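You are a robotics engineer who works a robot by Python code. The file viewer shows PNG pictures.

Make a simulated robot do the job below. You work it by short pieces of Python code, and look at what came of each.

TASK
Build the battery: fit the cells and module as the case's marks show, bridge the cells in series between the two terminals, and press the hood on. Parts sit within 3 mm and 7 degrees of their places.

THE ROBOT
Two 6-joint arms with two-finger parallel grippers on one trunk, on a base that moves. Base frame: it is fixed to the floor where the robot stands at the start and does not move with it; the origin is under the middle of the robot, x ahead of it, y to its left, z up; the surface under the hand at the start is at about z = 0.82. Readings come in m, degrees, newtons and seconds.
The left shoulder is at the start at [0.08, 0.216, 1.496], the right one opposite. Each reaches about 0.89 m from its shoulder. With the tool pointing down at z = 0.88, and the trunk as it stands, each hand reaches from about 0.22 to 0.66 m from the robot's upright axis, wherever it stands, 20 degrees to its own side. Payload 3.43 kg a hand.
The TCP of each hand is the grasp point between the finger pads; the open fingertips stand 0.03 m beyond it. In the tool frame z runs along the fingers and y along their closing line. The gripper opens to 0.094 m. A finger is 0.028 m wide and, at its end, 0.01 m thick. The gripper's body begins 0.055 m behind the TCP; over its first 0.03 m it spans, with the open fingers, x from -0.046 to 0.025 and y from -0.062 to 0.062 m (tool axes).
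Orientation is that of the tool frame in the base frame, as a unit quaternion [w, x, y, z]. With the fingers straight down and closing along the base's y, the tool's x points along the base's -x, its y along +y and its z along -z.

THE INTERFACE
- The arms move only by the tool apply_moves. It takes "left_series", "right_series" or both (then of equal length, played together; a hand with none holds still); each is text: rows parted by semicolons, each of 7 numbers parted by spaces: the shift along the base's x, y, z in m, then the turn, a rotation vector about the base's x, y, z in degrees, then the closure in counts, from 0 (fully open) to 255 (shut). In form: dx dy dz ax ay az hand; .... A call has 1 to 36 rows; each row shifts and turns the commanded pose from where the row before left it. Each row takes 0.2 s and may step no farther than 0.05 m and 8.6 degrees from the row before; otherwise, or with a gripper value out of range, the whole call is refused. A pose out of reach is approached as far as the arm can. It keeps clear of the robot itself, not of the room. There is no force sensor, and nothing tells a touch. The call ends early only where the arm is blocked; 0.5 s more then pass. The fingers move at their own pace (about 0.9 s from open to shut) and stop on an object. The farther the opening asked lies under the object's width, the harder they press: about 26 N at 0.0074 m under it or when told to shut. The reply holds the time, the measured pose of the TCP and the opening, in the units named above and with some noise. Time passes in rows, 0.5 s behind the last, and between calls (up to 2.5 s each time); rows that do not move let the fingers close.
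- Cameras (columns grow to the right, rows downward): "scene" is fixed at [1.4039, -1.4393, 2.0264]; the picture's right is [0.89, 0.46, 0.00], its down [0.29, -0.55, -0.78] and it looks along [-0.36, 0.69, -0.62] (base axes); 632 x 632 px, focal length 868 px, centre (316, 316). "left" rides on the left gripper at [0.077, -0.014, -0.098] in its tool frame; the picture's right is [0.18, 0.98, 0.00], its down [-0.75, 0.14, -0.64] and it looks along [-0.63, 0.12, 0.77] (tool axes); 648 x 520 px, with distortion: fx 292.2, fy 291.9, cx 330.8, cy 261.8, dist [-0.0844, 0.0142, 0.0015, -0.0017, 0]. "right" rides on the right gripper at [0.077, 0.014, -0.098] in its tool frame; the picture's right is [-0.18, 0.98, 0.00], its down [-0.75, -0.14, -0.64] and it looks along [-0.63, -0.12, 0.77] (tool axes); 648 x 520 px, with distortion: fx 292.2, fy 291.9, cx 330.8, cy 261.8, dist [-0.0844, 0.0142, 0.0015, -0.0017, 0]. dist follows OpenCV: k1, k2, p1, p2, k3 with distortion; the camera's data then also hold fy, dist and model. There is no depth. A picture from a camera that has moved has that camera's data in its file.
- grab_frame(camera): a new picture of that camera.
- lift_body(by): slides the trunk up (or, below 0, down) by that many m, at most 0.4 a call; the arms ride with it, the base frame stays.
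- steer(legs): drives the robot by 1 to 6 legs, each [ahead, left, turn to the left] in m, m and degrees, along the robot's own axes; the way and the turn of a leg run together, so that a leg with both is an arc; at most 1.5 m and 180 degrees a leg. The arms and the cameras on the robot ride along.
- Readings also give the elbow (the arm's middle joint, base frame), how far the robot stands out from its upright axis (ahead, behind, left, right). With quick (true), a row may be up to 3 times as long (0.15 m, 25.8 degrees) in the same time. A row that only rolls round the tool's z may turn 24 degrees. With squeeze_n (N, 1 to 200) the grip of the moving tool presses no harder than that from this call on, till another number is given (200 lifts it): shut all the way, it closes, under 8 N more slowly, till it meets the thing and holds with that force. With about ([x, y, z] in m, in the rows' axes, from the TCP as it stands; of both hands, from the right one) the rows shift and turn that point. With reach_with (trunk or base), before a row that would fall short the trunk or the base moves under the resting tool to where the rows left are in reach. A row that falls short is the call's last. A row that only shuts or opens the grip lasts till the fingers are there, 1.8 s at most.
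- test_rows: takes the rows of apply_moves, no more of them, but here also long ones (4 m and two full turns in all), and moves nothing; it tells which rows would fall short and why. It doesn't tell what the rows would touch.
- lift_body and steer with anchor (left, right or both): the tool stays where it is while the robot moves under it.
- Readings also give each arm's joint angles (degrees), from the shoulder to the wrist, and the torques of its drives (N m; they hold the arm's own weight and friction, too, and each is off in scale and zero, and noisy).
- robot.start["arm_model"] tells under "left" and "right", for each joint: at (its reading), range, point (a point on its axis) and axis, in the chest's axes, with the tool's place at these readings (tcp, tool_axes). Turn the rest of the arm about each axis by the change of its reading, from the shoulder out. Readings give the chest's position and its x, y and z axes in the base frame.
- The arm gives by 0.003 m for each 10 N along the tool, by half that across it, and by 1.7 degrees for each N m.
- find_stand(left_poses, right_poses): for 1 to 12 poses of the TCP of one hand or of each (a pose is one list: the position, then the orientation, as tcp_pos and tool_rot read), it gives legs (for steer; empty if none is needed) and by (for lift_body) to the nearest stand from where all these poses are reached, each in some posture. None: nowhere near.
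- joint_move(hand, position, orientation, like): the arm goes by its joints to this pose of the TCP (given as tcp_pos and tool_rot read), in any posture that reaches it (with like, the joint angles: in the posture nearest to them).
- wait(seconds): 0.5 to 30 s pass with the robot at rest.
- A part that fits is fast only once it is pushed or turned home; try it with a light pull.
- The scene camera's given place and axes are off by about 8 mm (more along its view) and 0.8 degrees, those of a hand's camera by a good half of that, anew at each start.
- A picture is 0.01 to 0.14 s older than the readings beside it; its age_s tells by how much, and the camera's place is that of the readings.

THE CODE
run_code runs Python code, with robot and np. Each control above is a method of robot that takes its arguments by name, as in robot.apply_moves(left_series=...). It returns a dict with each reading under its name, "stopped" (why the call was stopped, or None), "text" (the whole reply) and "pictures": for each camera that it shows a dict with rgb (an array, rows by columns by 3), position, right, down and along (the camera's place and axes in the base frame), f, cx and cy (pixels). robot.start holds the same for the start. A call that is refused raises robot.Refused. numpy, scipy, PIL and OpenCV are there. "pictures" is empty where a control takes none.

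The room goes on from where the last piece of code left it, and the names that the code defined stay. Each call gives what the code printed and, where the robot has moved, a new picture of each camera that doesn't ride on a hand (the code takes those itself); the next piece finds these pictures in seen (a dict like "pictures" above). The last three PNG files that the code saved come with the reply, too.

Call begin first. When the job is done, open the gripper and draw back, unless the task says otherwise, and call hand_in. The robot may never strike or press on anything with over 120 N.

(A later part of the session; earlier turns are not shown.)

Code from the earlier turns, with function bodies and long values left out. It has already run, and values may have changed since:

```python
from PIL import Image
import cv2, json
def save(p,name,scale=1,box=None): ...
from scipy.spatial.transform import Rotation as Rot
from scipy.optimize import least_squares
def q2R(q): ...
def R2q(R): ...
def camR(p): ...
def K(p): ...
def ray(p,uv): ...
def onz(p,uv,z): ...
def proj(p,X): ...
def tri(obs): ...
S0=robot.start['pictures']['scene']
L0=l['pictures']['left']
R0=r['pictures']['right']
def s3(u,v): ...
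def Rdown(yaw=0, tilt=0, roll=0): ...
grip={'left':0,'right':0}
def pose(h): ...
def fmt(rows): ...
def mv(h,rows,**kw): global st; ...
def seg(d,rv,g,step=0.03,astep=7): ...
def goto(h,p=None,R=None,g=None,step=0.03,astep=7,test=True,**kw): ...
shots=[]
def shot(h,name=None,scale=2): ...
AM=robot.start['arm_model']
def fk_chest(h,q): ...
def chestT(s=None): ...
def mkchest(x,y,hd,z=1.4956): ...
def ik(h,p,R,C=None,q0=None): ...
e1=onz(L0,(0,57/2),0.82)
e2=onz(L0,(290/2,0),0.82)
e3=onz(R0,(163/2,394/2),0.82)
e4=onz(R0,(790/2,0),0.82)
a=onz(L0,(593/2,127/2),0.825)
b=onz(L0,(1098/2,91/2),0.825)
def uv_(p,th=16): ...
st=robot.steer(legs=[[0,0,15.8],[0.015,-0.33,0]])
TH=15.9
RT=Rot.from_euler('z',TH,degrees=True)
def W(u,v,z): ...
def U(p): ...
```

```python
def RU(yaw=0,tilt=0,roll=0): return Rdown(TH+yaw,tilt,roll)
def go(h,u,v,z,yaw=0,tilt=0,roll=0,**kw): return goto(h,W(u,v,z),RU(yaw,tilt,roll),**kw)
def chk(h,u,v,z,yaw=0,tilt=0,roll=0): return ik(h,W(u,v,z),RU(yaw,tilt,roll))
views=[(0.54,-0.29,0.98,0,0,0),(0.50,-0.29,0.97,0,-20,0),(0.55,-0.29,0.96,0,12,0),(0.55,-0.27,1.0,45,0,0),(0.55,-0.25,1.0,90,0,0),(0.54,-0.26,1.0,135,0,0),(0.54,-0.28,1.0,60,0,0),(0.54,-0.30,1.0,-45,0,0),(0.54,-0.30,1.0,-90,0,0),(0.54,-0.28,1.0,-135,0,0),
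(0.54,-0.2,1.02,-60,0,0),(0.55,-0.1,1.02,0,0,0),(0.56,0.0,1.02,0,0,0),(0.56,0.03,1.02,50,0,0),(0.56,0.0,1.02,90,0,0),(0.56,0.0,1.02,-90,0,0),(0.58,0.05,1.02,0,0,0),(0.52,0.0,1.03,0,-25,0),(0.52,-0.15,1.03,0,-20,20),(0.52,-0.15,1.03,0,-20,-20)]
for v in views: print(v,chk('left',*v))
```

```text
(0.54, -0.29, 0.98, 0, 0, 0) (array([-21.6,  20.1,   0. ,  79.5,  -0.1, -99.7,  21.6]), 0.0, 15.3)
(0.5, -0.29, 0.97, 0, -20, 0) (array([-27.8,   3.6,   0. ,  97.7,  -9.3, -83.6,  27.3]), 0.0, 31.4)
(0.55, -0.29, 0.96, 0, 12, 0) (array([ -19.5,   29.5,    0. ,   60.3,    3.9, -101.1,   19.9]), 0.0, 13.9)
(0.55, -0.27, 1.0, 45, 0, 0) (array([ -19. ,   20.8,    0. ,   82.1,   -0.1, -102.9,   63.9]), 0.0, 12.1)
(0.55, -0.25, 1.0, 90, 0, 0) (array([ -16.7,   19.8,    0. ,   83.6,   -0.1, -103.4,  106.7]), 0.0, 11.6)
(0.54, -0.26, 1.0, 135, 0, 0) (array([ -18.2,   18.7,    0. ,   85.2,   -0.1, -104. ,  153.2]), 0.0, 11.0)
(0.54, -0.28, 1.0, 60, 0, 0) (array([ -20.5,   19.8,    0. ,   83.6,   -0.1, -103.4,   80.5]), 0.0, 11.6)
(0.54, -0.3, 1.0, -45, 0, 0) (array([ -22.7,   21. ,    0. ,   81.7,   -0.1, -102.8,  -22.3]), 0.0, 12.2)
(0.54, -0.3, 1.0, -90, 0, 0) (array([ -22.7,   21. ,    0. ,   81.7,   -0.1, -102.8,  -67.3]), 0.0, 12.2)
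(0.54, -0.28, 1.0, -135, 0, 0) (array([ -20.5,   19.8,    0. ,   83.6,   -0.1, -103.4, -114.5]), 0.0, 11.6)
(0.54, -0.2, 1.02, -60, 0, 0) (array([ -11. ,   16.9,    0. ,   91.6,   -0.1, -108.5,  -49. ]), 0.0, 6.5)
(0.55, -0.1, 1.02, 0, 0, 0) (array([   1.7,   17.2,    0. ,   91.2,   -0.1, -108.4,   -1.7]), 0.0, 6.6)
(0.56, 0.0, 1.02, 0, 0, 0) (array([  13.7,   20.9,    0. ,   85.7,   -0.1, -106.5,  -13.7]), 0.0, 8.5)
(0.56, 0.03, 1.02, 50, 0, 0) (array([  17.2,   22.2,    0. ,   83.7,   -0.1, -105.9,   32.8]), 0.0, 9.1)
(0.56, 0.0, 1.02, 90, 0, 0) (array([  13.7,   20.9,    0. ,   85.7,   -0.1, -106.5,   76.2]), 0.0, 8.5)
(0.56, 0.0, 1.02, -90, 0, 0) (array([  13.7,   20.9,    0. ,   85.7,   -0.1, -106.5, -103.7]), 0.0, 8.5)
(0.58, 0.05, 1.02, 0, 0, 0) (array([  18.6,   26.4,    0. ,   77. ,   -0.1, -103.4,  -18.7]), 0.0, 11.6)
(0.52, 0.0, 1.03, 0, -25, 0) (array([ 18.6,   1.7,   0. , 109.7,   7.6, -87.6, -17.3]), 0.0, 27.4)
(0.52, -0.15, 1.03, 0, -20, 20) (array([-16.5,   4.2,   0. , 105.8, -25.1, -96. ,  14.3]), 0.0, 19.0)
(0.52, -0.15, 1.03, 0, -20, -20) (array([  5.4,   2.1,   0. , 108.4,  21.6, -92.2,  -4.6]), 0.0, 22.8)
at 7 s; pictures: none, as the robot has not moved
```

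```python
for v in views:
    ok=go('left',*v); p=shot('left')
    print(p['id'],ok,U(p['tcp'])-v[:3],p['q'],st['chest position'][2])
def sheet(ps,name,cols=3,scale=1,box=None):
    ims=[Image.fromarray(p['rgb'] if isinstance(p,dict) else p) for p in ps]
    if box: ims=[i.crop(box) for i in ims]
    ims=[i.resize((int(i.width*scale),int(i.height*scale)),Image.LANCZOS) for i in ims]
    w,h=ims[0].size; rows=(len(ims)+cols-1)//cols
    o=Image.new('RGB',(w*cols,h*rows))
    for k,i in enumerate(ims): o.paste(i,((k%cols)*w,(k//cols)*h))
    o.save(name)
sheet(shots[6:16],'a.png',3,1,(0,0,648,340)); sheet(shots[16:26],'b.png',3,1,(0,0,648,340))
save(shots[7],'c.png',3,(100,0,560,330))
```

```text
goto err [-0.0015 -0.0026 -0.0001] 0.02889925982236232
6 True [-0.0022 -0.0021 -0.0001] [0.0, -0.138, 0.99, 0.0] 1.4955
goto err [0.0042 0.0003 0.0004] 0.2512398354130586
7 True [ 0.0041 -0.0008  0.0004] [0.17, -0.137, 0.976, 0.024] 1.4955
8 True [-0.0005  0.001   0.0005] [-0.102, -0.138, 0.985, -0.015] 1.4959
goto err [ 0.0002 -0.0003 -0.002 ] 0.16400931665929422
9 True [ 0.0001 -0.0003 -0.002 ] [0.001, -0.507, 0.862, 0.001] 1.4953
goto err [-0.0016 -0.0007  0.0001] 0.212748312242191
10 True [-0.0018 -0.0003  0.0001] [0.0, 0.797, -0.604, 0.0] 1.4953
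goto err [ 0.0015 -0.0016  0.0005] 0.46529884011872896
11 True [ 0.001  -0.0019  0.0005] [0.002, 0.969, -0.248, -0.001] 1.4953
goto err [-0.0007  0.0019  0.0004] 0.3241233040032336
12 True [-0.0002  0.0021  0.0004] [-0.001, -0.613, 0.79, -0.001] 1.4953
13 True [-0.0006  0.0003  0.0008] [0.001, 0.251, 0.968, 0.001] 1.4953
14 True [ 0.001   0.0003 -0.001 ] [0.0, 0.603, 0.798, 0.001] 1.4953
goto err [-0.0014 -0.0004 -0.0005] 0.21525569203083264
15 True [-0.0015  0.0001 -0.0005] [0.0, 0.861, 0.508, -0.001] 1.4953
16 True [-0.0009 -0.0008 -0.0007] [0.0, 0.376, 0.927, -0.002] 1.4953
goto err [0.0008 0.0018 0.0024] 0.15815900061996271
17 True [0.0013 0.0015 0.0024] [0.0, -0.137, 0.991, 0.0] 1.4953
goto err [-0.0005 -0.0023 -0.0011] 0.1952801212221288
18 True [-0.0011 -0.0021 -0.0011] [-0.001, -0.137, 0.991, 0.0] 1.4953
goto err [ 0.0017  0.0006 -0.0002] 0.5573082997024144
19 True [ 0.0018  0.0001 -0.0002] [-0.003, -0.546, 0.838, 0.003] 1.4953
goto err [-0.0002 -0.0005 -0.0022] 0.36604131523637934
20 True [-0.0003 -0.0004 -0.0022] [-0.003, 0.798, -0.603, 0.001] 1.4953
goto err [0.     0.0005 0.0023] 0.3646281997760526
21 True [0.0002 0.0005 0.0023] [-0.003, 0.602, 0.798, -0.001] 1.4953
goto err [-0.0014  0.0001 -0.001 ] 0.5659669193575468
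22 True [-0.0013  0.0005 -0.001 ] [0.001, -0.141, 0.99, 0.004] 1.4953
goto err [-0.0021 -0.0005  0.0018] 0.41278121844676763
23 True [-0.0022  0.0001  0.0018] [0.213, -0.132, 0.968, 0.029] 1.4953
goto err [ 0.0036  0.0013 -0.0003] 0.5436967379067652
24 True [ 0.0038  0.0003 -0.0003] [0.149, -0.165, 0.955, 0.196] 1.4953
goto err [-0.0019 -0.0008 -0.0007] 0.4373326780163185
25 True [-0.002  -0.0002 -0.0007] [0.191, -0.102, 0.965, -0.148] 1.4953
at 51 s; pictures: scene, a.png, b.png, c.png
```

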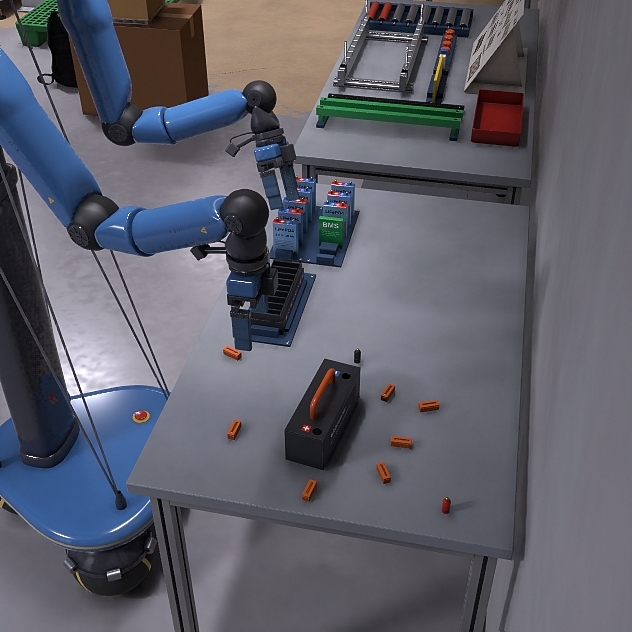

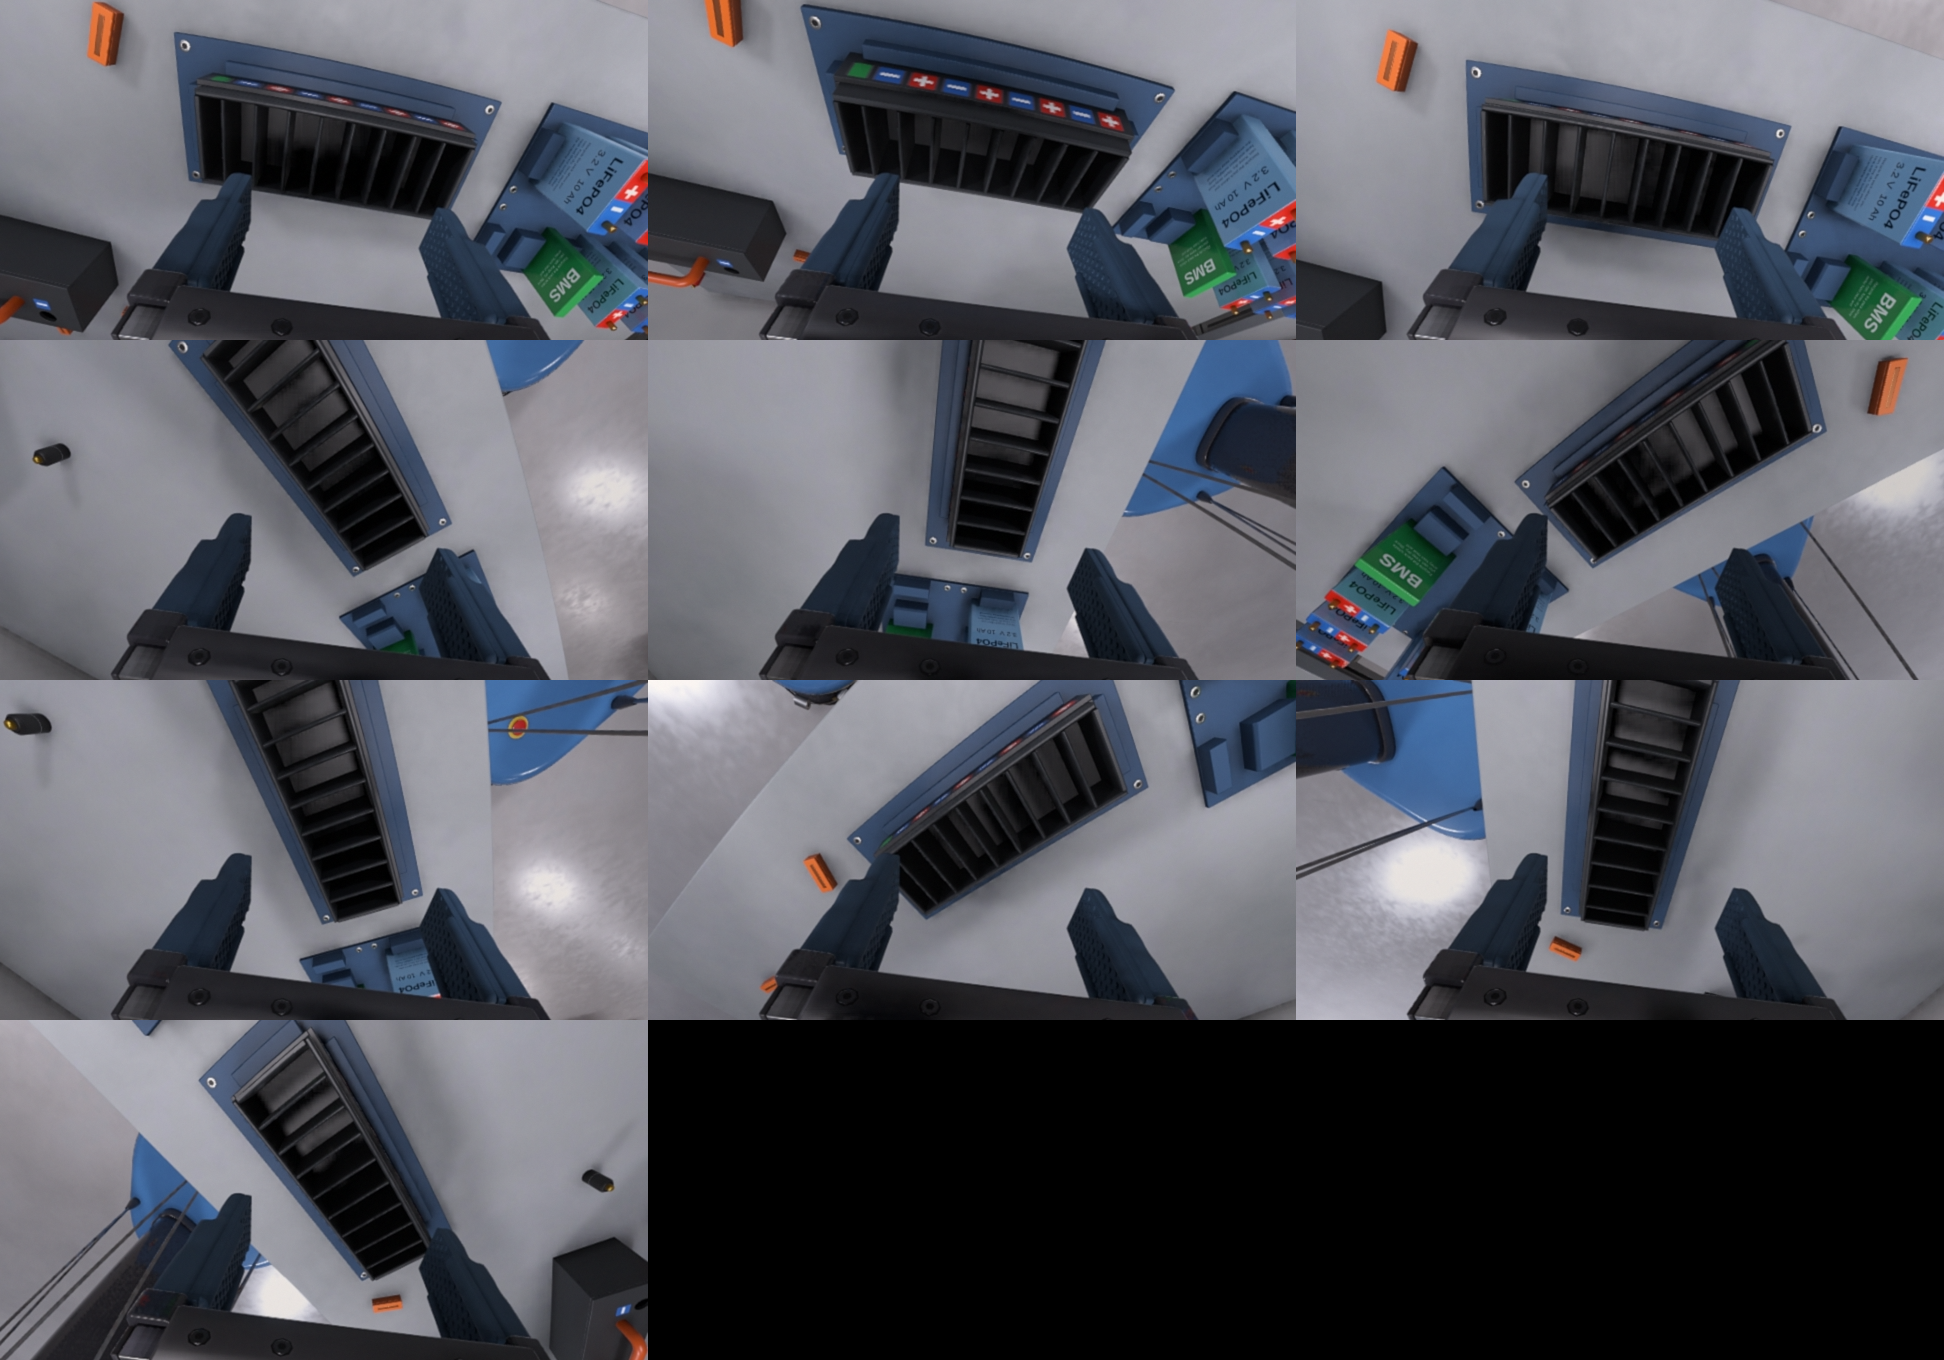

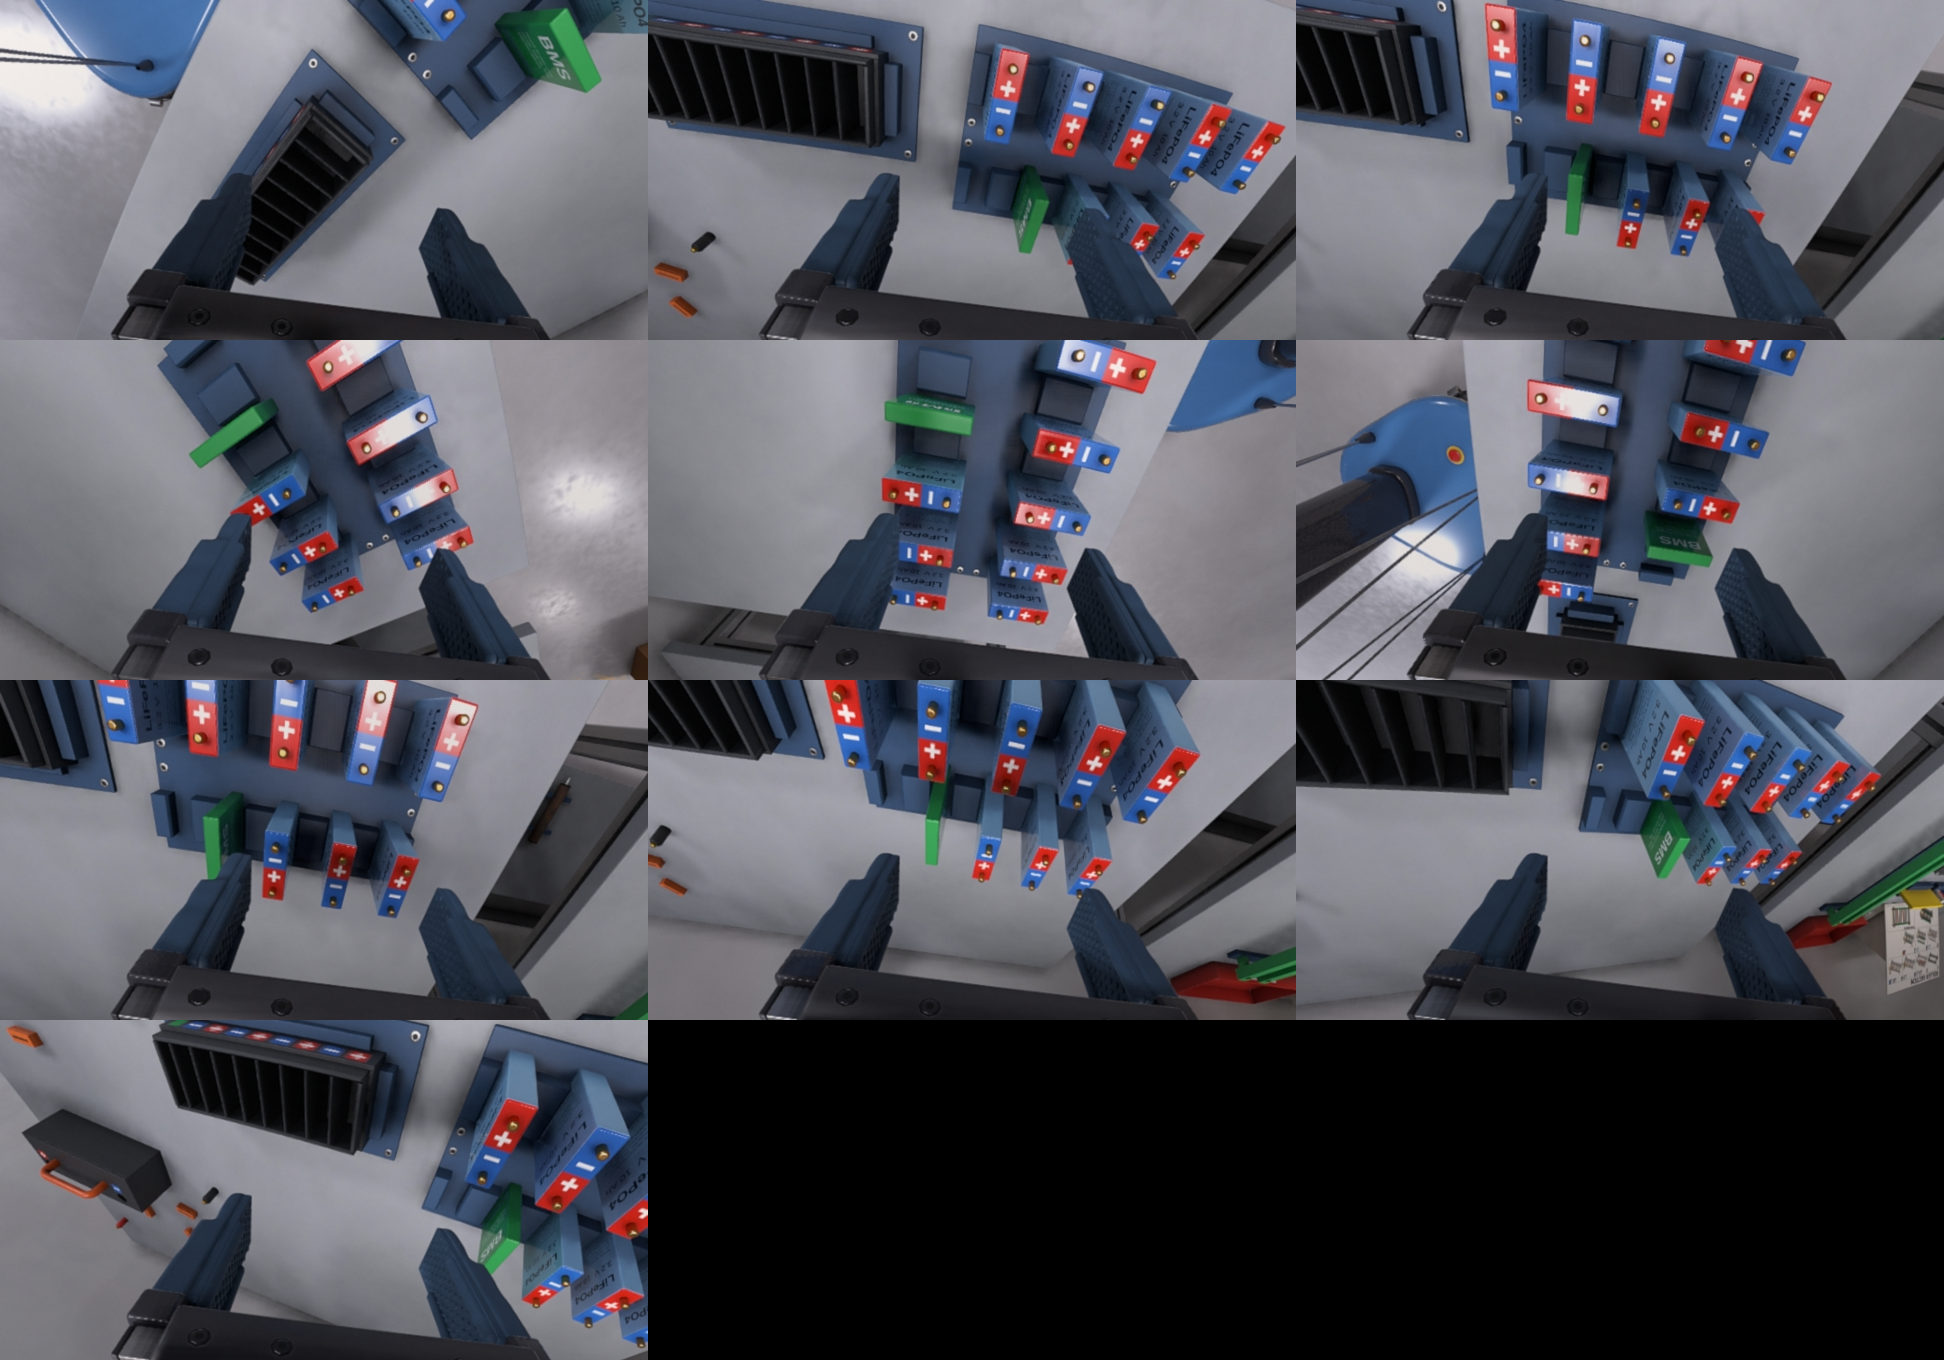

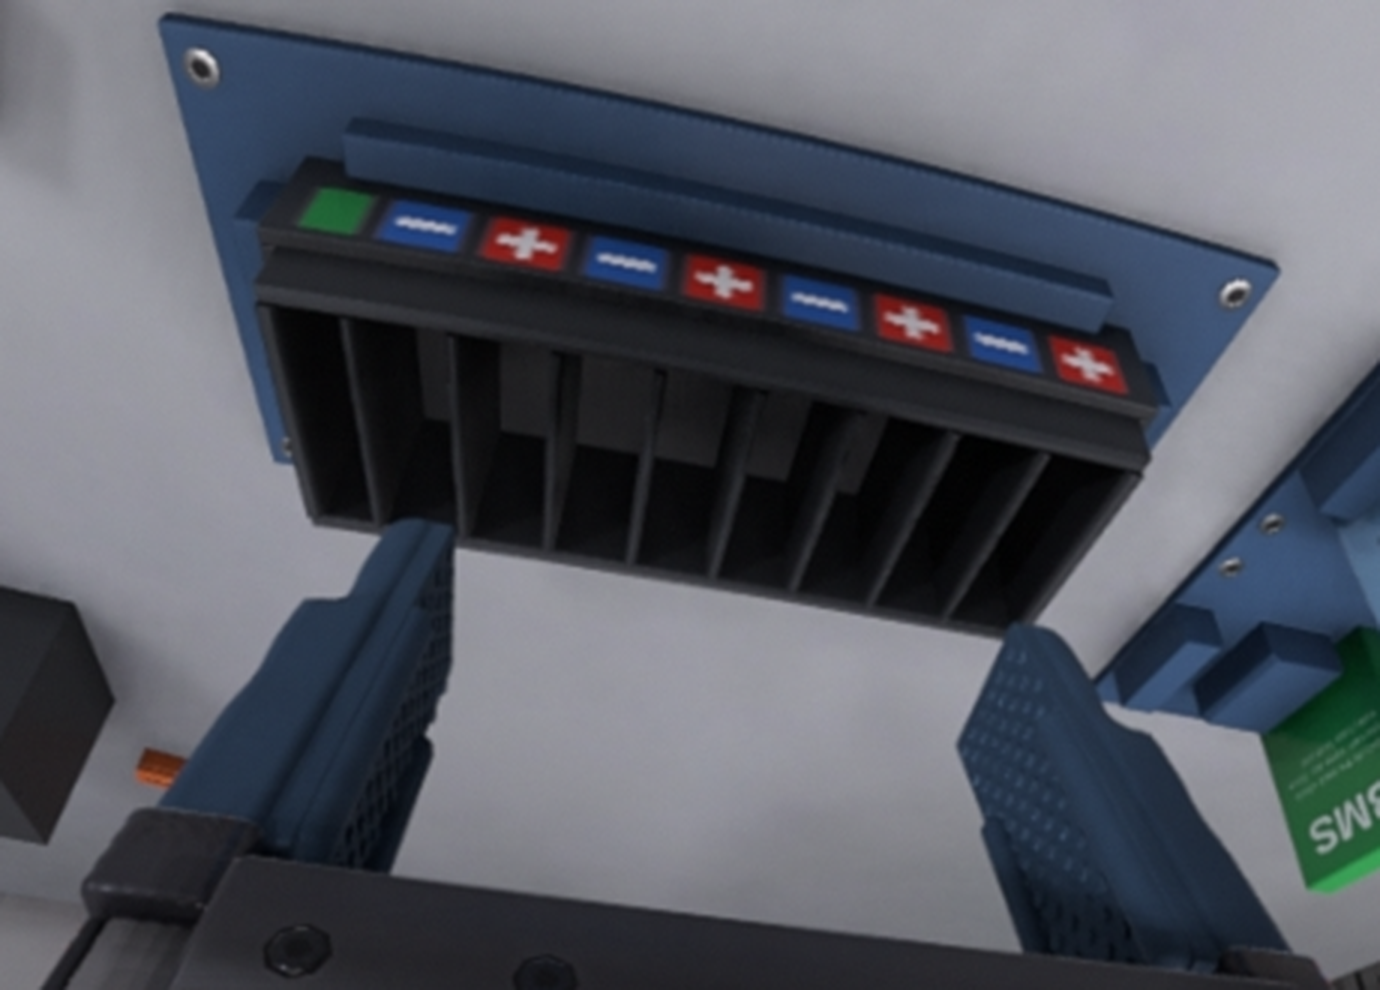

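```python
CAL={'left':np.zeros(6),'right':np.zeros(6)}
def cal(p,c=None):
    if 'hand' not in p: return p
    c=CAL[p['hand']] if c is None else c
    R=camR(p); R2=R@Rot.from_rotvec(c[3:]).as_matrix(); q=dict(p)
    q['position']=np.array(p['position'])+R@c[:3]; q['right'],q['down'],q['along']=R2.T; del q['hand']; return q
def pj(p,X):  # table coords -> pixel
    q=cal(p); X=RT.apply(np.array(X,float).reshape(-1,3)); c=(X-q['position'])@camR(q)
    x=c[:,0]/c[:,2]; y=c[:,1]/c[:,2]; k1,k2,p1,p2,_=q.get('dist',np.zeros(5)); r2=x*x+y*y; f=1+k1*r2+k2*r2*r2
    o=np.c_[q['f']*(x*f+2*p1*x*y+p2*(r2+2*x*x))+q['cx'],q.get('fy',q['f'])*(y*f+p1*(r2+2*y*y)+2*p2*x*y)+q['cy']]
    o[c[:,2]<0.01]=-1e4
    return o.squeeze()
def bz(p,uv,z): return U(onz(cal(p),uv,z))
def triU(obs):
    X,e=tri([(cal(p),np.array(uv,float)) for p,uv in obs]); return U(X),e
def ortho(p,c,hu,hv,res,ea=(0,-1,0),eb=(-1,0,0),interp=cv2.INTER_CUBIC):
    # image columns along ea (default -v), rows along eb (default -u): as seen from above with robot at bottom
    a=np.arange(-round(hv/res),round(hv/res)+1)*res; b=np.arange(-round(hu/res),round(hu/res)+1)*res
    A,B=np.meshgrid(a,b); X=np.array(c)+A[...,None]*np.array(ea)+B[...,None]*np.array(eb)
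    uv=pj(p,X.reshape(-1,3)).reshape(A.shape+(2,)).astype(np.float32)
    return cv2.remap(p['rgb'],uv[...,0],uv[...,1],interp)
F={}
F['s1']=triU([(shots[4],(381/2,61/2)),(shots[7],(100+201/3,67/3)),(shots[13],(857-648,840-680)),(shots[11],(1817-1296,428-340))])
F['s2']=triU([(shots[4],(877/2,162/2)),(shots[7],(100+1235/3,293/3)),(shots[16],(313,63)),(shots[11],(1593-1296,562-340))])
F['s3']=triU([(shots[4],(396/2,279/2)),(shots[9],(182,7)),(shots[14],(1657-1296,923-680))])
F['s4']=triU([(shots[4],(812/2,351/2)),(shots[16],(394,141)),(shots[11],(1526-1296,484-340))])
F['r1']=triU([(shots[4],(932/2,303/2)),(shots[16],(412,57)),(shots[10],(964-648,590-340))])
F['r2']=triU([(shots[4],(917/2,336/2)),(shots[16],(427,74)),(shots[10],(947-648,588-340))])
F['r3']=triU([(shots[20],(976-648,572-340)),(shots[19],(385,537-340)),(shots[22],(416,793-680))])
F['r4']=triU([(shots[20],(959-648,570-340)),(shots[19],(369,545-340)),(shots[22],(411,813-680))])
F['c2p']=triU([(shots[17],(1073-648,132)),(shots[18],(1581-1296,93)),(shots[20],(1118-648,368-340)),(shots[21],(1587-1296,543-340))])
for k,v in F.items(): print(k,v)
```

```text
s1 (array([ 0.4884, -0.4125,  0.8233]), [array([-3.2,  2.1]), array([-4.6,  0.8]), array([-4. , -1.3]), array([-10. ,   2.9])])
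s2 (array([ 0.4866, -0.1706,  0.8227]), [array([-3.2,  0.6]), array([-2.6, -0.5]), array([-6.5, -2.2]), array([-6.7,  1.3])])
s3 (array([ 0.5916, -0.4126,  0.8199]), [array([-1.6,  0.6]), array([-4.1,  5.1]), array([-4.3, -2.4])])
s4 (array([ 0.5903, -0.1706,  0.82  ]), [array([-3.7, -0.5]), array([-4.7, -1.9]), array([-8.2,  1.5])])
r1 (array([ 0.5472, -0.1103,  0.8219]), [array([-2.2, -0.3]), array([-5.4, -3.5]), array([-4.4,  2.8])])
r2 (array([ 0.5673, -0.11  ,  0.822 ]), [array([-1.8, -0.4]), array([-4.9, -3.1]), array([-4.2,  2.7])])
r3 (array([0.5448, 0.1268, 0.8168]), [array([-2.4,  1.5]), array([-0.8,  0.8]), array([-1.3, -5. ])])
r4 (array([0.5654, 0.1303, 0.8122]), [array([-2. ,  1.1]), array([-0.5,  0.9]), array([-1.2, -4. ])])
c2p (array([ 0.5183, -0.053 ,  0.923 ]), [array([-14.1,  -3.3]), array([-28.4,   0.1]), array([-53.3,  71.2]), array([-23.4,  18.8])])
at 51 s; pictures: none, as the robot has not moved
```

```python
obs0={'s1':[(4,(381/2,61/2)),(7,(100+201/3,67/3)),(13,(857-648,840-680)),(11,(1817-1296,428-340))],
's2':[(4,(877/2,162/2)),(7,(100+1235/3,293/3)),(16,(313,63)),(11,(1593-1296,562-340))],
's3':[(4,(396/2,279/2)),(9,(182,7)),(14,(1657-1296,923-680))],
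's4':[(4,(812/2,351/2)),(16,(394,141)),(11,(1526-1296,484-340))],
'r1':[(4,(932/2,303/2)),(16,(412,57)),(10,(964-648,590-340))],
'r2':[(4,(917/2,336/2)),(16,(427,74)),(10,(947-648,588-340))],
'r3':[(20,(976-648,572-340)),(19,(385,537-340)),(22,(416,793-680))],
'r4':[(20,(959-648,570-340)),(19,(369,545-340)),(22,(411,813-680))]}
PT={k:F[k][0] for k in obs0}
def BA(obs,hands=('left',),verbose=True):
    keys=[k for k in obs if len(obs[k])>=2]
    byshot={}
    for j,k in enumerate(keys):
        for i,uv in obs[k]: byshot.setdefault(i,[]).append((j,uv))
    def f(x):
        for n,h in enumerate(hands): CAL[h]=x[6*n:6*n+6]
        X=x[6*len(hands):].reshape(-1,3); r_=[]
        for i,L in byshot.items():
            r_.append((pj(shots[i],X[[j for j,_ in L]]).reshape(-1,2)-np.array([u for _,u in L])).ravel())
        r_.append(x[:6*len(hands)]/np.tile([0.004]*3+[0.008]*3,len(hands))*0.3)
        return np.concatenate(r_)
    x0=np.concatenate([CAL[h] for h in hands]+[PT[k] for k in keys])
    s=least_squares(f,x0,loss='soft_l1',f_scale=0.5,x_scale=0.001); r_=f(s.x)
    for j,k in enumerate(keys): PT[k]=s.x[6*len(hands):].reshape(-1,3)[j]
    if verbose:
        print('rms',np.sqrt(np.mean(r_**2)),'med',np.median(np.abs(r_)))
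        for h in hands: print(h,CAL[h][:3]*1000,np.degrees(CAL[h][3:]))
        o=0
        for i,L in byshot.items():
            e=r_[o:o+2*len(L)].reshape(-1,2); o+=2*len(L); print(' shot',i,len(L),np.round(e.mean(0),2),round(np.abs(e).max(),2),end=';')
        print()
BA(obs0)
for k in PT: print(k,PT[k])
Image.fromarray(np.hstack([ortho(shots[i],(0.555,0.0,0.92),0.1,0.14,0.0005) for i in (17,18,20)])).save('a.png')
```

```text
rms 0.31675839628285696 med 0.17466194016718362
left [-6.0426  4.8442 -4.418 ] [ 0.2123 -0.0547  0.075 ]
 shot 4 6 [-0.01  0.11] 0.78; shot 7 2 [0.04 0.03] 0.16; shot 13 1 [-0.16 -0.26] 0.26; shot 11 3 [-0.08 -0.12] 0.6; shot 16 4 [-0.03  0.01] 0.34; shot 9 1 [ 0.08 -0.27] 0.27; shot 14 1 [0.23 0.18] 0.23; shot 10 2 [ 0.05 -0.01] 0.12; shot 20 2 [-0.01 -0.61] 1.01; shot 19 2 [0.25 0.81] 0.9; shot 22 2 [-0.14 -0.1 ] 0.3;
s1 [ 0.4877 -0.4171  0.8259]
s2 [ 0.4868 -0.1724  0.8261]
s3 [ 0.5917 -0.417   0.8246]
s4 [ 0.5906 -0.1726  0.8261]
r1 [ 0.5487 -0.1123  0.825 ]
r2 [ 0.569 -0.112  0.825]
r3 [0.5491 0.1223 0.8261]
r4 [0.5696 0.126  0.8202]
at 51 s; pictures: a.png
```

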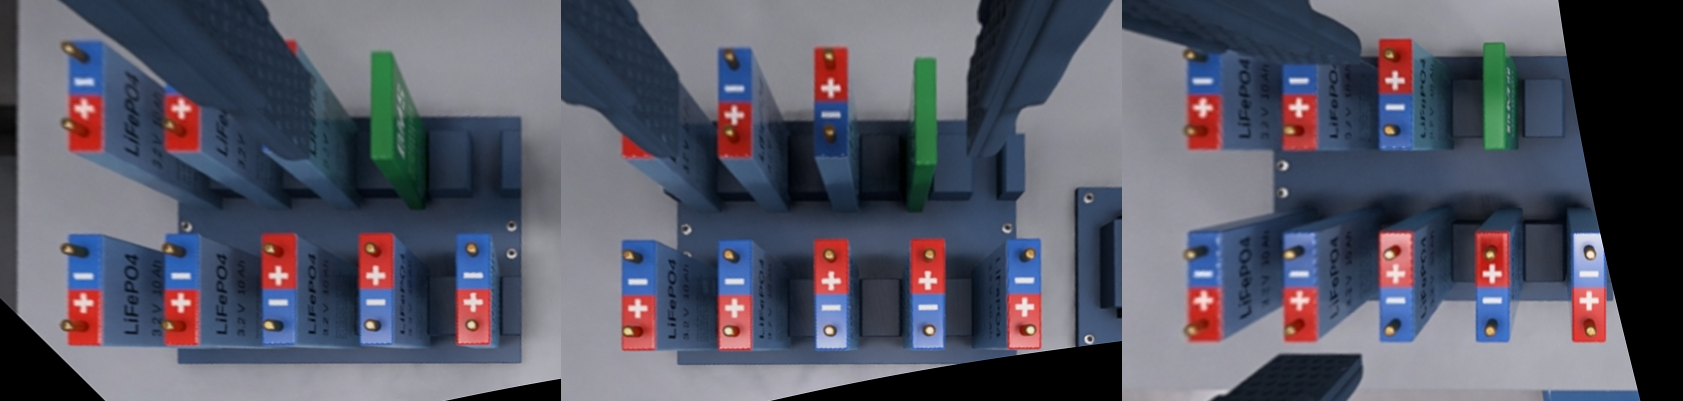

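```python
from scipy import ndimage as ndi
res=0.00025
def templ(kind):
    n=int(0.006/res); a=np.arange(-n,n+1)*res; A,B=np.meshgrid(a,a); r_=np.hypot(A,B)
    if kind=='ring': t=np.where(r_<0.0016,-0.3,np.where(r_<0.0037,1,0.))
    if kind=='plus': t=(((abs(A)<0.0055)&(abs(B)<0.0013))|((abs(B)<0.0055)&(abs(A)<0.0013)))*1.
    if kind=='minus': t=((abs(A)<0.0055)&(abs(B)<0.0013))*1.
    if kind!='ring':
        n=int(0.0075/res); a=np.arange(-n,n+1)*res; A,B=np.meshgrid(a,a[8:-8])
        t=((abs(A)<0.0055)&(abs(B)<0.0013))*1.
        if kind=='plus': t=np.maximum(t,((abs(B)<0.005)&(abs(A)<0.0013))*1.)
    return ndi.gaussian_filter(t,0.0006/res).astype(np.float32)
TP={k:templ(k) for k in ('ring','plus','minus')}
def detect(p,X,kind,srch=0.004,thr=0.75):
    uv=pj(p,X)
    if not(10<uv[0]<638 and 10<uv[1]<420): return None
    t=TP[kind]; o=ortho(p,X,(t.shape[0]//2)*res+srch,(t.shape[1]//2)*res+srch,res).astype(np.float32)
    g=o.min(2) if kind!='ring' else o[...,0]
    m=cv2.matchTemplate(np.ascontiguousarray(g),t,cv2.TM_CCOEFF_NORMED); i,j=np.unravel_index(m.argmax(),m.shape)
    if m[i,j]<thr or i in(0,m.shape[0]-1) or j in (0,m.shape[1]-1): return None
    di=0.5*(m[i-1,j]-m[i+1,j])/(m[i-1,j]-2*m[i,j]+m[i+1,j]); dj=0.5*(m[i,j-1]-m[i,j+1])/(m[i,j-1]-2*m[i,j]+m[i,j+1])
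    return pj(p,np.array(X)+[-(i+di-m.shape[0]//2)*res,-(j+dj-m.shape[1]//2)*res,0])
KIND={k:'ring' for k in PT}
PT['r3']=np.array([0.549,0.1225,0.8255]); PT['r4']=np.array([0.569,0.1225,0.8255])
cells={'A1':(0.510,-0.091,1),'A2':(0.510,-0.043,-1),'A3':(0.510,0.005,-1),'A4':(0.510,0.053,1),'A5':(0.510,0.101,1),'B3':(0.606,0.005,-1),'B4':(0.606,0.053,1),'B5':(0.606,0.101,1)}
for k,(u,v,s) in cells.items():
    PT[k+'p']=np.array([u-s*0.007,v,0.9225]); KIND[k+'p']='plus'; PT[k+'m']=np.array([u+s*0.007,v,0.9225]); KIND[k+'m']='minus'
def collect(ids,srch=0.004,keys=None):
    obs={}
    for k in (keys or PT):
        obs[k]=[]
        for i in ids:
            d=detect(shots[i],PT[k],KIND[k],srch,0.65 if KIND[k]=='ring' else 0.78)
            if d is not None: obs[k].append((i,d))
    return obs
Lids=[4]+list(range(6,26))
obs=collect(Lids); BA(obs); obs=collect(Lids,0.002); BA(obs)
for k in PT: print(k,len(obs[k]),PT[k])
for k in PT:
    d=detect(shots[0],PT[k],KIND[k],0.004,0.65)
    if d is not None: print('start view',k,d-pj(shots[0],PT[k]))
```

```text
rms 0.6791892086863298 med 0.36013404318745756
left [-6.217   5.4462 -6.0405] [0.1704 0.0276 0.0025]
 shot 4 6 [0.19 0.43] 0.82; shot 6 5 [-0.43  1.16] 1.43; shot 7 2 [-0.37  0.06] 0.89; shot 8 5 [ 0.56 -0.57] 1.24; shot 11 3 [-0.04  0.08] 0.2; shot 13 3 [-0.32 -0.93] 1.1; shot 14 2 [0.73 0.33] 0.98; shot 15 2 [-0.4  -0.43] 0.91; shot 9 3 [-0.03  0.4 ] 0.58; shot 10 4 [0.29 0.21] 0.68; shot 12 4 [-0.65 -0.14] 0.98; shot 16 4 [0.05 0.6 ] 0.78; shot 17 5 [ 1.69 -2.28] 2.87; shot 25 4 [-0.39 -1.34] 1.89; shot 18 17 [-0.58  0.23] 1.13; shot 21 12 [ 0.06 -0.96] 1.68; shot 22 17 [-0.17  0.15] 1.7; shot 23 1 [-0.32 -0.24] 0.32; shot 24 3 [-0.05 -0.58] 0.75; shot 19 9 [0.47 0.52] 0.97; shot 20 18 [ 0.3  -0.14] 0.71;
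rms 0.6192227065815404 med 0.3293520842541824
left [-5.8488  5.525  -6.3306] [ 0.1128 -0.0763  0.0295]
 shot 4 15 [ 0.14 -0.03] 0.69; shot 6 9 [-0.2   1.11] 1.56; shot 7 4 [-0.74  0.47] 1.18; shot 8 6 [ 1.05 -0.73] 2.62; shot 11 9 [-0.25 -0.1 ] 0.54; shot 13 4 [-0.17 -1.35] 1.61; shot 14 2 [0.79 0.25] 0.98; shot 15 2 [-0.4  -0.64] 1.13; shot 9 3 [0.14 0.22] 0.4; shot 10 4 [0.41 0.05] 0.71; shot 12 4 [-0.49 -0.31] 0.9; shot 16 4 [0.19 0.38] 0.64; shot 25 10 [-0.32 -1.79] 2.19; shot 18 17 [-0.46  0.33] 0.94; shot 21 11 [ 0.16 -1.23] 1.75; shot 22 18 [-0.12  0.22] 0.77; shot 23 15 [-0.15 -0.19] 0.86; shot 24 15 [ 0.21 -0.1 ] 0.58; shot 19 9 [0.64 0.56] 0.93; shot 20 18 [0.41 0.09] 0.81;
s1 8 [ 0.4872 -0.4179  0.8261]
s2 10 [ 0.4869 -0.1722  0.8261]
s3 4 [ 0.5915 -0.418   0.8251]
s4 13 [ 0.5911 -0.1723  0.827 ]
r1 11 [ 0.5491 -0.1124  0.827 ]
r2 14 [ 0.5689 -0.1123  0.8269]
r3 2 [0.5489 0.122  0.8278]
r4 4 [0.5688 0.1254 0.8228]
A1p 9 [ 0.5023 -0.094   0.9152]
A1m 11 [ 0.516  -0.0941  0.9152]
A2p 8 [ 0.5159 -0.0441  0.9155]
A2m 7 [ 0.5023 -0.0441  0.9155]
A3p 5 [0.5158 0.0059 0.915 ]
A3m 6 [0.5019 0.0057 0.9155]
A4p 3 [0.5016 0.0562 0.9138]
A4m 5 [0.5157 0.0559 0.915 ]
A5p 5 [0.5016 0.1059 0.9148]
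A5m 4 [0.5155 0.1069 0.9127]
B3p 11 [0.6156 0.0057 0.9151]
B3m 11 [0.6018 0.0057 0.9153]
B4p 9 [0.6017 0.0554 0.9153]
B4m 9 [0.6154 0.0555 0.9152]
B5p 4 [0.6022 0.1061 0.9141]
B5m 6 [0.6155 0.1057 0.9148]
start view s1 [-0.9123  0.224 ]
start view s2 [-1.6141  0.4523]
start view s4 [-1.0728 -0.0753]
start view r1 [-1.2462 -0.0399]
start view r2 [-1.2007  0.0877]
start view r4 [-0.4241  1.2653]
start view A1p [-1.8557  0.4854]
start view A1m [-1.6572  0.4095]
start view A2p [-1.6762  0.3852]
start view A2m [-1.8012  0.2963]
start view A3p [-1.4464  0.6341]
start view A3m [-1.3619  0.5956]
start view A4p [-1.0785  1.4123]
start view A4m [-1.3251  0.6847]
start view A5p [-1.2128  1.0645]
start view A5m [-0.7982  1.5657]
start view B4p [-0.9665  0.5165]
start view B4m [-0.9922  0.5211]
start view B5p [-0.794  0.633]
start view B5m [-0.9552  0.7063]
at 51 s; pictures: none, as the robot has not moved
```

```python
def locate(p,keys=None,srch=0.003,full=False):
    # shift (table axes) of the true camera from the reported one, by landmarks
    ks=[];uv=[]
    for k in (keys or PT):
        d=detect(p,PT[k],KIND[k],srch,0.65 if KIND[k]=='ring' else 0.78)
        if d is not None: ks.append(k); uv.append(d)
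    X=np.array([PT[k] for k in ks]); uv=np.array(uv)
    s=least_squares(lambda x:(pj(p,X-x)-uv).ravel(),np.zeros(3),x_scale=0.001,loss='soft_l1',f_scale=0.3)
    return s.x*1000,len(ks),round(float(np.sqrt(np.mean(s.fun**2))),2)
go('left',0.53,-0.06,1.02)
for i in range(4):
    p=shot('left'); print('t',st['clock'],U(p['tcp']),U(p['position']),p['along'],locate(p)); st=robot.wait(seconds=0.7)
for i in range(6):
    mv('left',[list(W(0,0.02*(1 if i%2 else -1),0))+[0,0,0,0]]+[[0,0,0,0,0,0,0]]*3)
    p=shot('left'); print('m',st['clock'],U(p['tcp']),U(p['position']),p['along'],locate(p))
```

```text
t 52.9 [ 0.5308 -0.0596  1.0209] [ 0.4545 -0.0738  1.119 ] [ 0.5773  0.2871 -0.7645] (array([-1.5818, -0.3796, -1.2386]), 14, 0.3)
t 53.6 [ 0.5303 -0.0604  1.0217] [ 0.4531 -0.0757  1.1191] [ 0.5759  0.2877 -0.7653] (array([-0.1417,  0.6438, -1.0545]), 14, 0.27)
t 54.3 [ 0.5302 -0.0605  1.0217] [ 0.4529 -0.0758  1.1191] [ 0.576   0.2877 -0.7652] (array([-0.1504,  0.5965, -1.0082]), 14, 0.27)
t 55.0 [ 0.5302 -0.0605  1.0218] [ 0.4528 -0.0759  1.1192] [ 0.576   0.2877 -0.7652] (array([-0.1687,  0.6497, -1.0194]), 14, 0.27)
m 56.9 [ 0.531  -0.0808  1.0219] [ 0.4534 -0.0954  1.1181] [ 0.5754  0.2863 -0.7662] (array([-0.2546,  0.4429,  0.2434]), 17, 0.34)
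m 57.9 [ 0.5294 -0.0611  1.0205] [ 0.4523 -0.0761  1.1189] [ 0.5756  0.2871 -0.7656] (array([ 0.3092,  1.0543, -0.5607]), 14, 0.33)
m 58.8 [ 0.5314 -0.0799  1.021 ] [ 0.453  -0.0956  1.1186] [ 0.5752  0.2866 -0.7661] (array([-0.094 ,  0.7868, -1.116 ]), 17, 0.36)
m 59.8 [ 0.5309 -0.0615  1.0223] [ 0.453  -0.0774  1.1193] [ 0.575   0.287  -0.7662] (array([-0.1256,  1.4919, -0.6632]), 15, 0.32)
m 60.8 [ 0.5303 -0.0807  1.0204] [ 0.4528 -0.0951  1.1192] [ 0.5762  0.2866 -0.7654] (array([ 0.5872,  0.8689, -1.6072]), 17, 0.29)
m 61.8 [ 0.5296 -0.0608  1.0193] [ 0.4536 -0.0758  1.1167] [ 0.5746  0.2885 -0.7659] (array([-0.6822,  0.1564,  0.3096]), 14, 0.31)
at 62 s; pictures: scene
```

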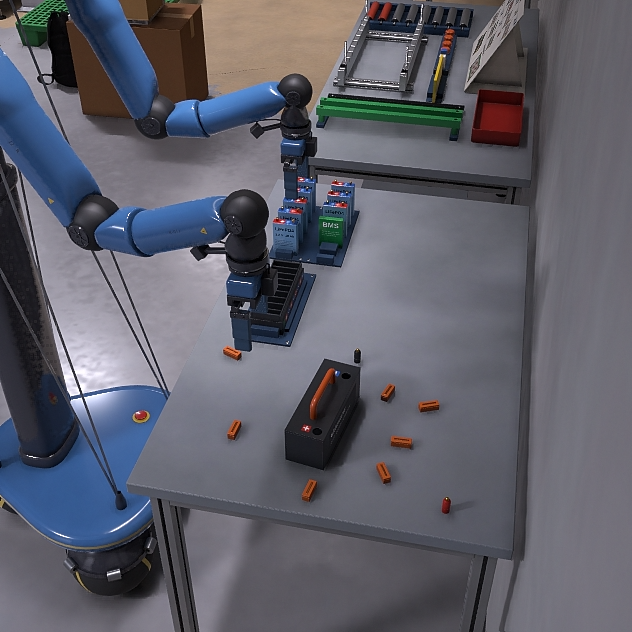

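```python
CMD={h:list(pose(h)) for h in('left','right')}; RES={'left':[],'right':[]}
Z6=[0,0,0,0,0,0]
def mv(h,rows,rec=True,**kw):
    global st
    for i in range(0,len(rows),36):
        ch=rows[i:i+36]
        st=robot.apply_moves(**{h+'_series':fmt(ch)},**kw)
        for r_ in ch:
            CMD[h][0]=CMD[h][0]+np.round(r_[:3],5); CMD[h][1]=Rot.from_rotvec(np.round(r_[3:6],5),degrees=True)*CMD[h][1]
        grip[h]=ch[-1][6]
        if st['stopped']: print('STOPPED',st['stopped']); break
    if rec: RES[h].append(err(h))
    return st
def err(h):
    p,R=pose(h); return np.r_[U(p-CMD[h][0])*1000,U((R*CMD[h][1].inv()).as_rotvec(degrees=True))]
def rebase(h,n=None):
    e=np.mean(RES[h][-n:] if n else RES[h],0); CMD[h][0]=CMD[h][0]+RT.apply(e[:3])/1000; CMD[h][1]=Rot.from_rotvec(RT.apply(e[3:]),degrees=True)*CMD[h][1]
    print('rebase',h,e,'sd',np.std(RES[h][-n:] if n else RES[h],0)); RES[h]=[]
def goto(h,p=None,R=None,g=None,step=0.03,astep=7,test=True,settle=2,rec=True,**kw):
    p0,R0_=CMD[h]
    p=p0 if p is None else np.array(p,float); R=R0_ if R is None else R; g=grip[h] if g is None else g
    rows=seg(p-p0,(R*R0_.inv()).as_rotvec(degrees=True),g,step,astep)
    if test and len(rows)<=36:
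        t=robot.test_rows(**{h+'_series':fmt(rows)})
        if 'every row is in reach' not in t['text']: raise RuntimeError(t['text'])
    mv(h,rows+[Z6+[g]]*settle,rec=rec,**kw)
    e=err(h)
    if np.linalg.norm(e[:3])>3 or np.linalg.norm(e[3:])>1: print('goto err',e)
    if st['stopped']: raise RuntimeError(st['stopped'])
    return True
MOUNT={}
for h,p in (('left',L0),('right',R0)):
    sg=-1 if h=='left' else 1
    MOUNT[h]=None
def shot(h,name=None,scale=2):
    p=dict(robot.grab_frame(camera=h)['pictures'][h]); p['hand']=h; p['tcp']=pose(h)[0]; p['q']=st[h+'_tool_rot']; p['open']=st[h+'_opening']; p['id']=len(shots); p['cmd']=list(CMD[h])
    shots.append(p)
    if name: save(p,name,scale)
    return p
views2=[(0.54,-0.29,0.98,0,0,0),(0.50,-0.25,0.98,0,-20,0),(0.55,-0.25,0.98,0,12,0),(0.55,-0.24,1.0,45,0,0),(0.55,-0.22,1.0,90,0,0),(0.54,-0.24,1.0,135,0,0),(0.55,-0.12,1.0,140,0,0),(0.55,-0.13,1.0,90,0,0),(0.55,-0.13,1.0,40,0,0),(0.54,-0.26,1.0,-45,0,0),(0.54,-0.18,1.0,-90,0,0),(0.54,-0.15,1.0,-135,0,0),(0.55,-0.02,1.02,-135,0,0),
(0.54,-0.05,1.02,-60,0,0),(0.55,-0.1,1.02,0,0,0),(0.54,0.0,1.02,0,0,0),(0.56,0.0,1.02,50,0,0),(0.56,-0.03,1.02,90,0,0),(0.56,-0.03,1.02,0,0,0),(0.58,0.05,1.0,0,0,0),(0.52,0.0,1.03,0,-25,0),(0.52,-0.15,1.03,0,-20,20),(0.52,-0.15,1.03,0,-20,-20),(0.55,-0.12,1.0,0,10,0),(0.54,-0.25,1.04,0,0,0)]
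n0=len(shots)
for v in views2:
    go('left',*v,settle=4); shot('left'); print(v,RES['left'][-1])
Lids2=list(range(n0,len(shots)))
```

```text
(0.54, -0.29, 0.98, 0, 0, 0) [ 2.1153  0.1253  0.18    0.0977 -0.1294  0.0846]
(0.5, -0.25, 0.98, 0, -20, 0) [ 0.2735  1.5441  0.71   -0.2042  0.1532 -0.0705]
(0.55, -0.25, 0.98, 0, 12, 0) [ 0.0543  0.7748 -1.09    0.0525  0.047  -0.069 ]
(0.55, -0.24, 1.0, 45, 0, 0) [ 0.03    2.0398  1.69   -0.3329 -0.0864 -0.0735]
(0.55, -0.22, 1.0, 90, 0, 0) [-0.3536  2.409   0.79   -0.2744 -0.2071 -0.2127]
(0.54, -0.24, 1.0, 135, 0, 0) [ 1.704   0.7623  0.89    0.0988 -0.0581  0.027 ]
(0.55, -0.12, 1.0, 140, 0, 0) [ 1.5601  0.4394 -0.11    0.0537  0.1012 -0.1375]
(0.55, -0.13, 1.0, 90, 0, 0) [0.9084 1.1449 1.89   0.183  0.1381 0.0392]
(0.55, -0.13, 1.0, 40, 0, 0) [ 1.046   0.8978  1.59   -0.1361  0.0882 -0.0518]
(0.54, -0.26, 1.0, -45, 0, 0) [-0.4961  2.0545 -0.01   -0.1976  0.1162  0.027 ]
(0.54, -0.18, 1.0, -90, 0, 0) [ 0.5218  1.9413  1.69    0.0224  0.1605 -0.0522]
goto err [ 1.6904  2.4299  1.39    0.0576 -0.2218 -0.1315]
(0.54, -0.15, 1.0, -135, 0, 0) [ 1.6904  2.4299  1.39    0.0576 -0.2218 -0.1315]
goto err [ 2.0882  3.0964  0.69    0.1685 -0.193   0.0253]
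(0.55, -0.02, 1.02, -135, 0, 0) [ 2.0882  3.0964  0.69    0.1685 -0.193   0.0253]
(0.54, -0.05, 1.02, -60, 0, 0) [ 0.9291  1.1079  2.39   -0.0398  0.3219 -0.099 ]
(0.55, -0.1, 1.02, 0, 0, 0) [ 1.155   1.9377  1.69   -0.4383  0.177  -0.0289]
goto err [ 4.3463 -0.2191  0.19   -0.3087  0.2745 -0.2716]
(0.54, 0.0, 1.02, 0, 0, 0) [ 4.3463 -0.2191  0.19   -0.3087  0.2745 -0.2716]
goto err [ 2.4167  1.0376  1.99   -0.076  -0.1432  0.018 ]
(0.56, 0.0, 1.02, 50, 0, 0) [ 2.4167  1.0376  1.99   -0.076  -0.1432  0.018 ]
goto err [ 2.4681  2.0212  0.59    0.0914  0.069  -0.304 ]
(0.56, -0.03, 1.02, 90, 0, 0) [ 2.4681  2.0212  0.59    0.0914  0.069  -0.304 ]
goto err [ 2.386   1.7326  0.69    0.      0.     -0.0289]
(0.56, -0.03, 1.02, 0, 0, 0) [ 2.386   1.7326  0.69    0.      0.     -0.0289]
goto err [ 2.4231  1.6077 -0.9    -0.     -0.     -0.0289]
(0.58, 0.05, 1.0, 0, 0, 0) [ 2.4231  1.6077 -0.9    -0.     -0.     -0.0289]
(0.52, 0.0, 1.03, 0, -25, 0) [ 2.3324  1.6543  0.9    -0.0879 -0.0579 -0.1407]
goto err [ 2.5108  1.9154  0.5    -0.0144  0.1872  0.1348]
(0.52, -0.15, 1.03, 0, -20, 20) [ 2.5108  1.9154  0.5    -0.0144  0.1872  0.1348]
goto err [ 1.5899  2.6976  1.2    -0.0752  0.034   0.1925]
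(0.52, -0.15, 1.03, 0, -20, -20) [ 1.5899  2.6976  1.2    -0.0752  0.034   0.1925]
goto err [3.6319 1.6169 1.4    0.0185 0.0722 0.0171]
(0.55, -0.12, 1.0, 0, 10, 0) [3.6319 1.6169 1.4    0.0185 0.0722 0.0171]
goto err [ 4.155   0.1681  2.2    -0.0818  0.2429  0.0846]
(0.54, -0.25, 1.04, 0, 0, 0) [ 4.155   0.1681  2.2    -0.0818  0.2429  0.0846]
at 119 s; pictures: scene
```

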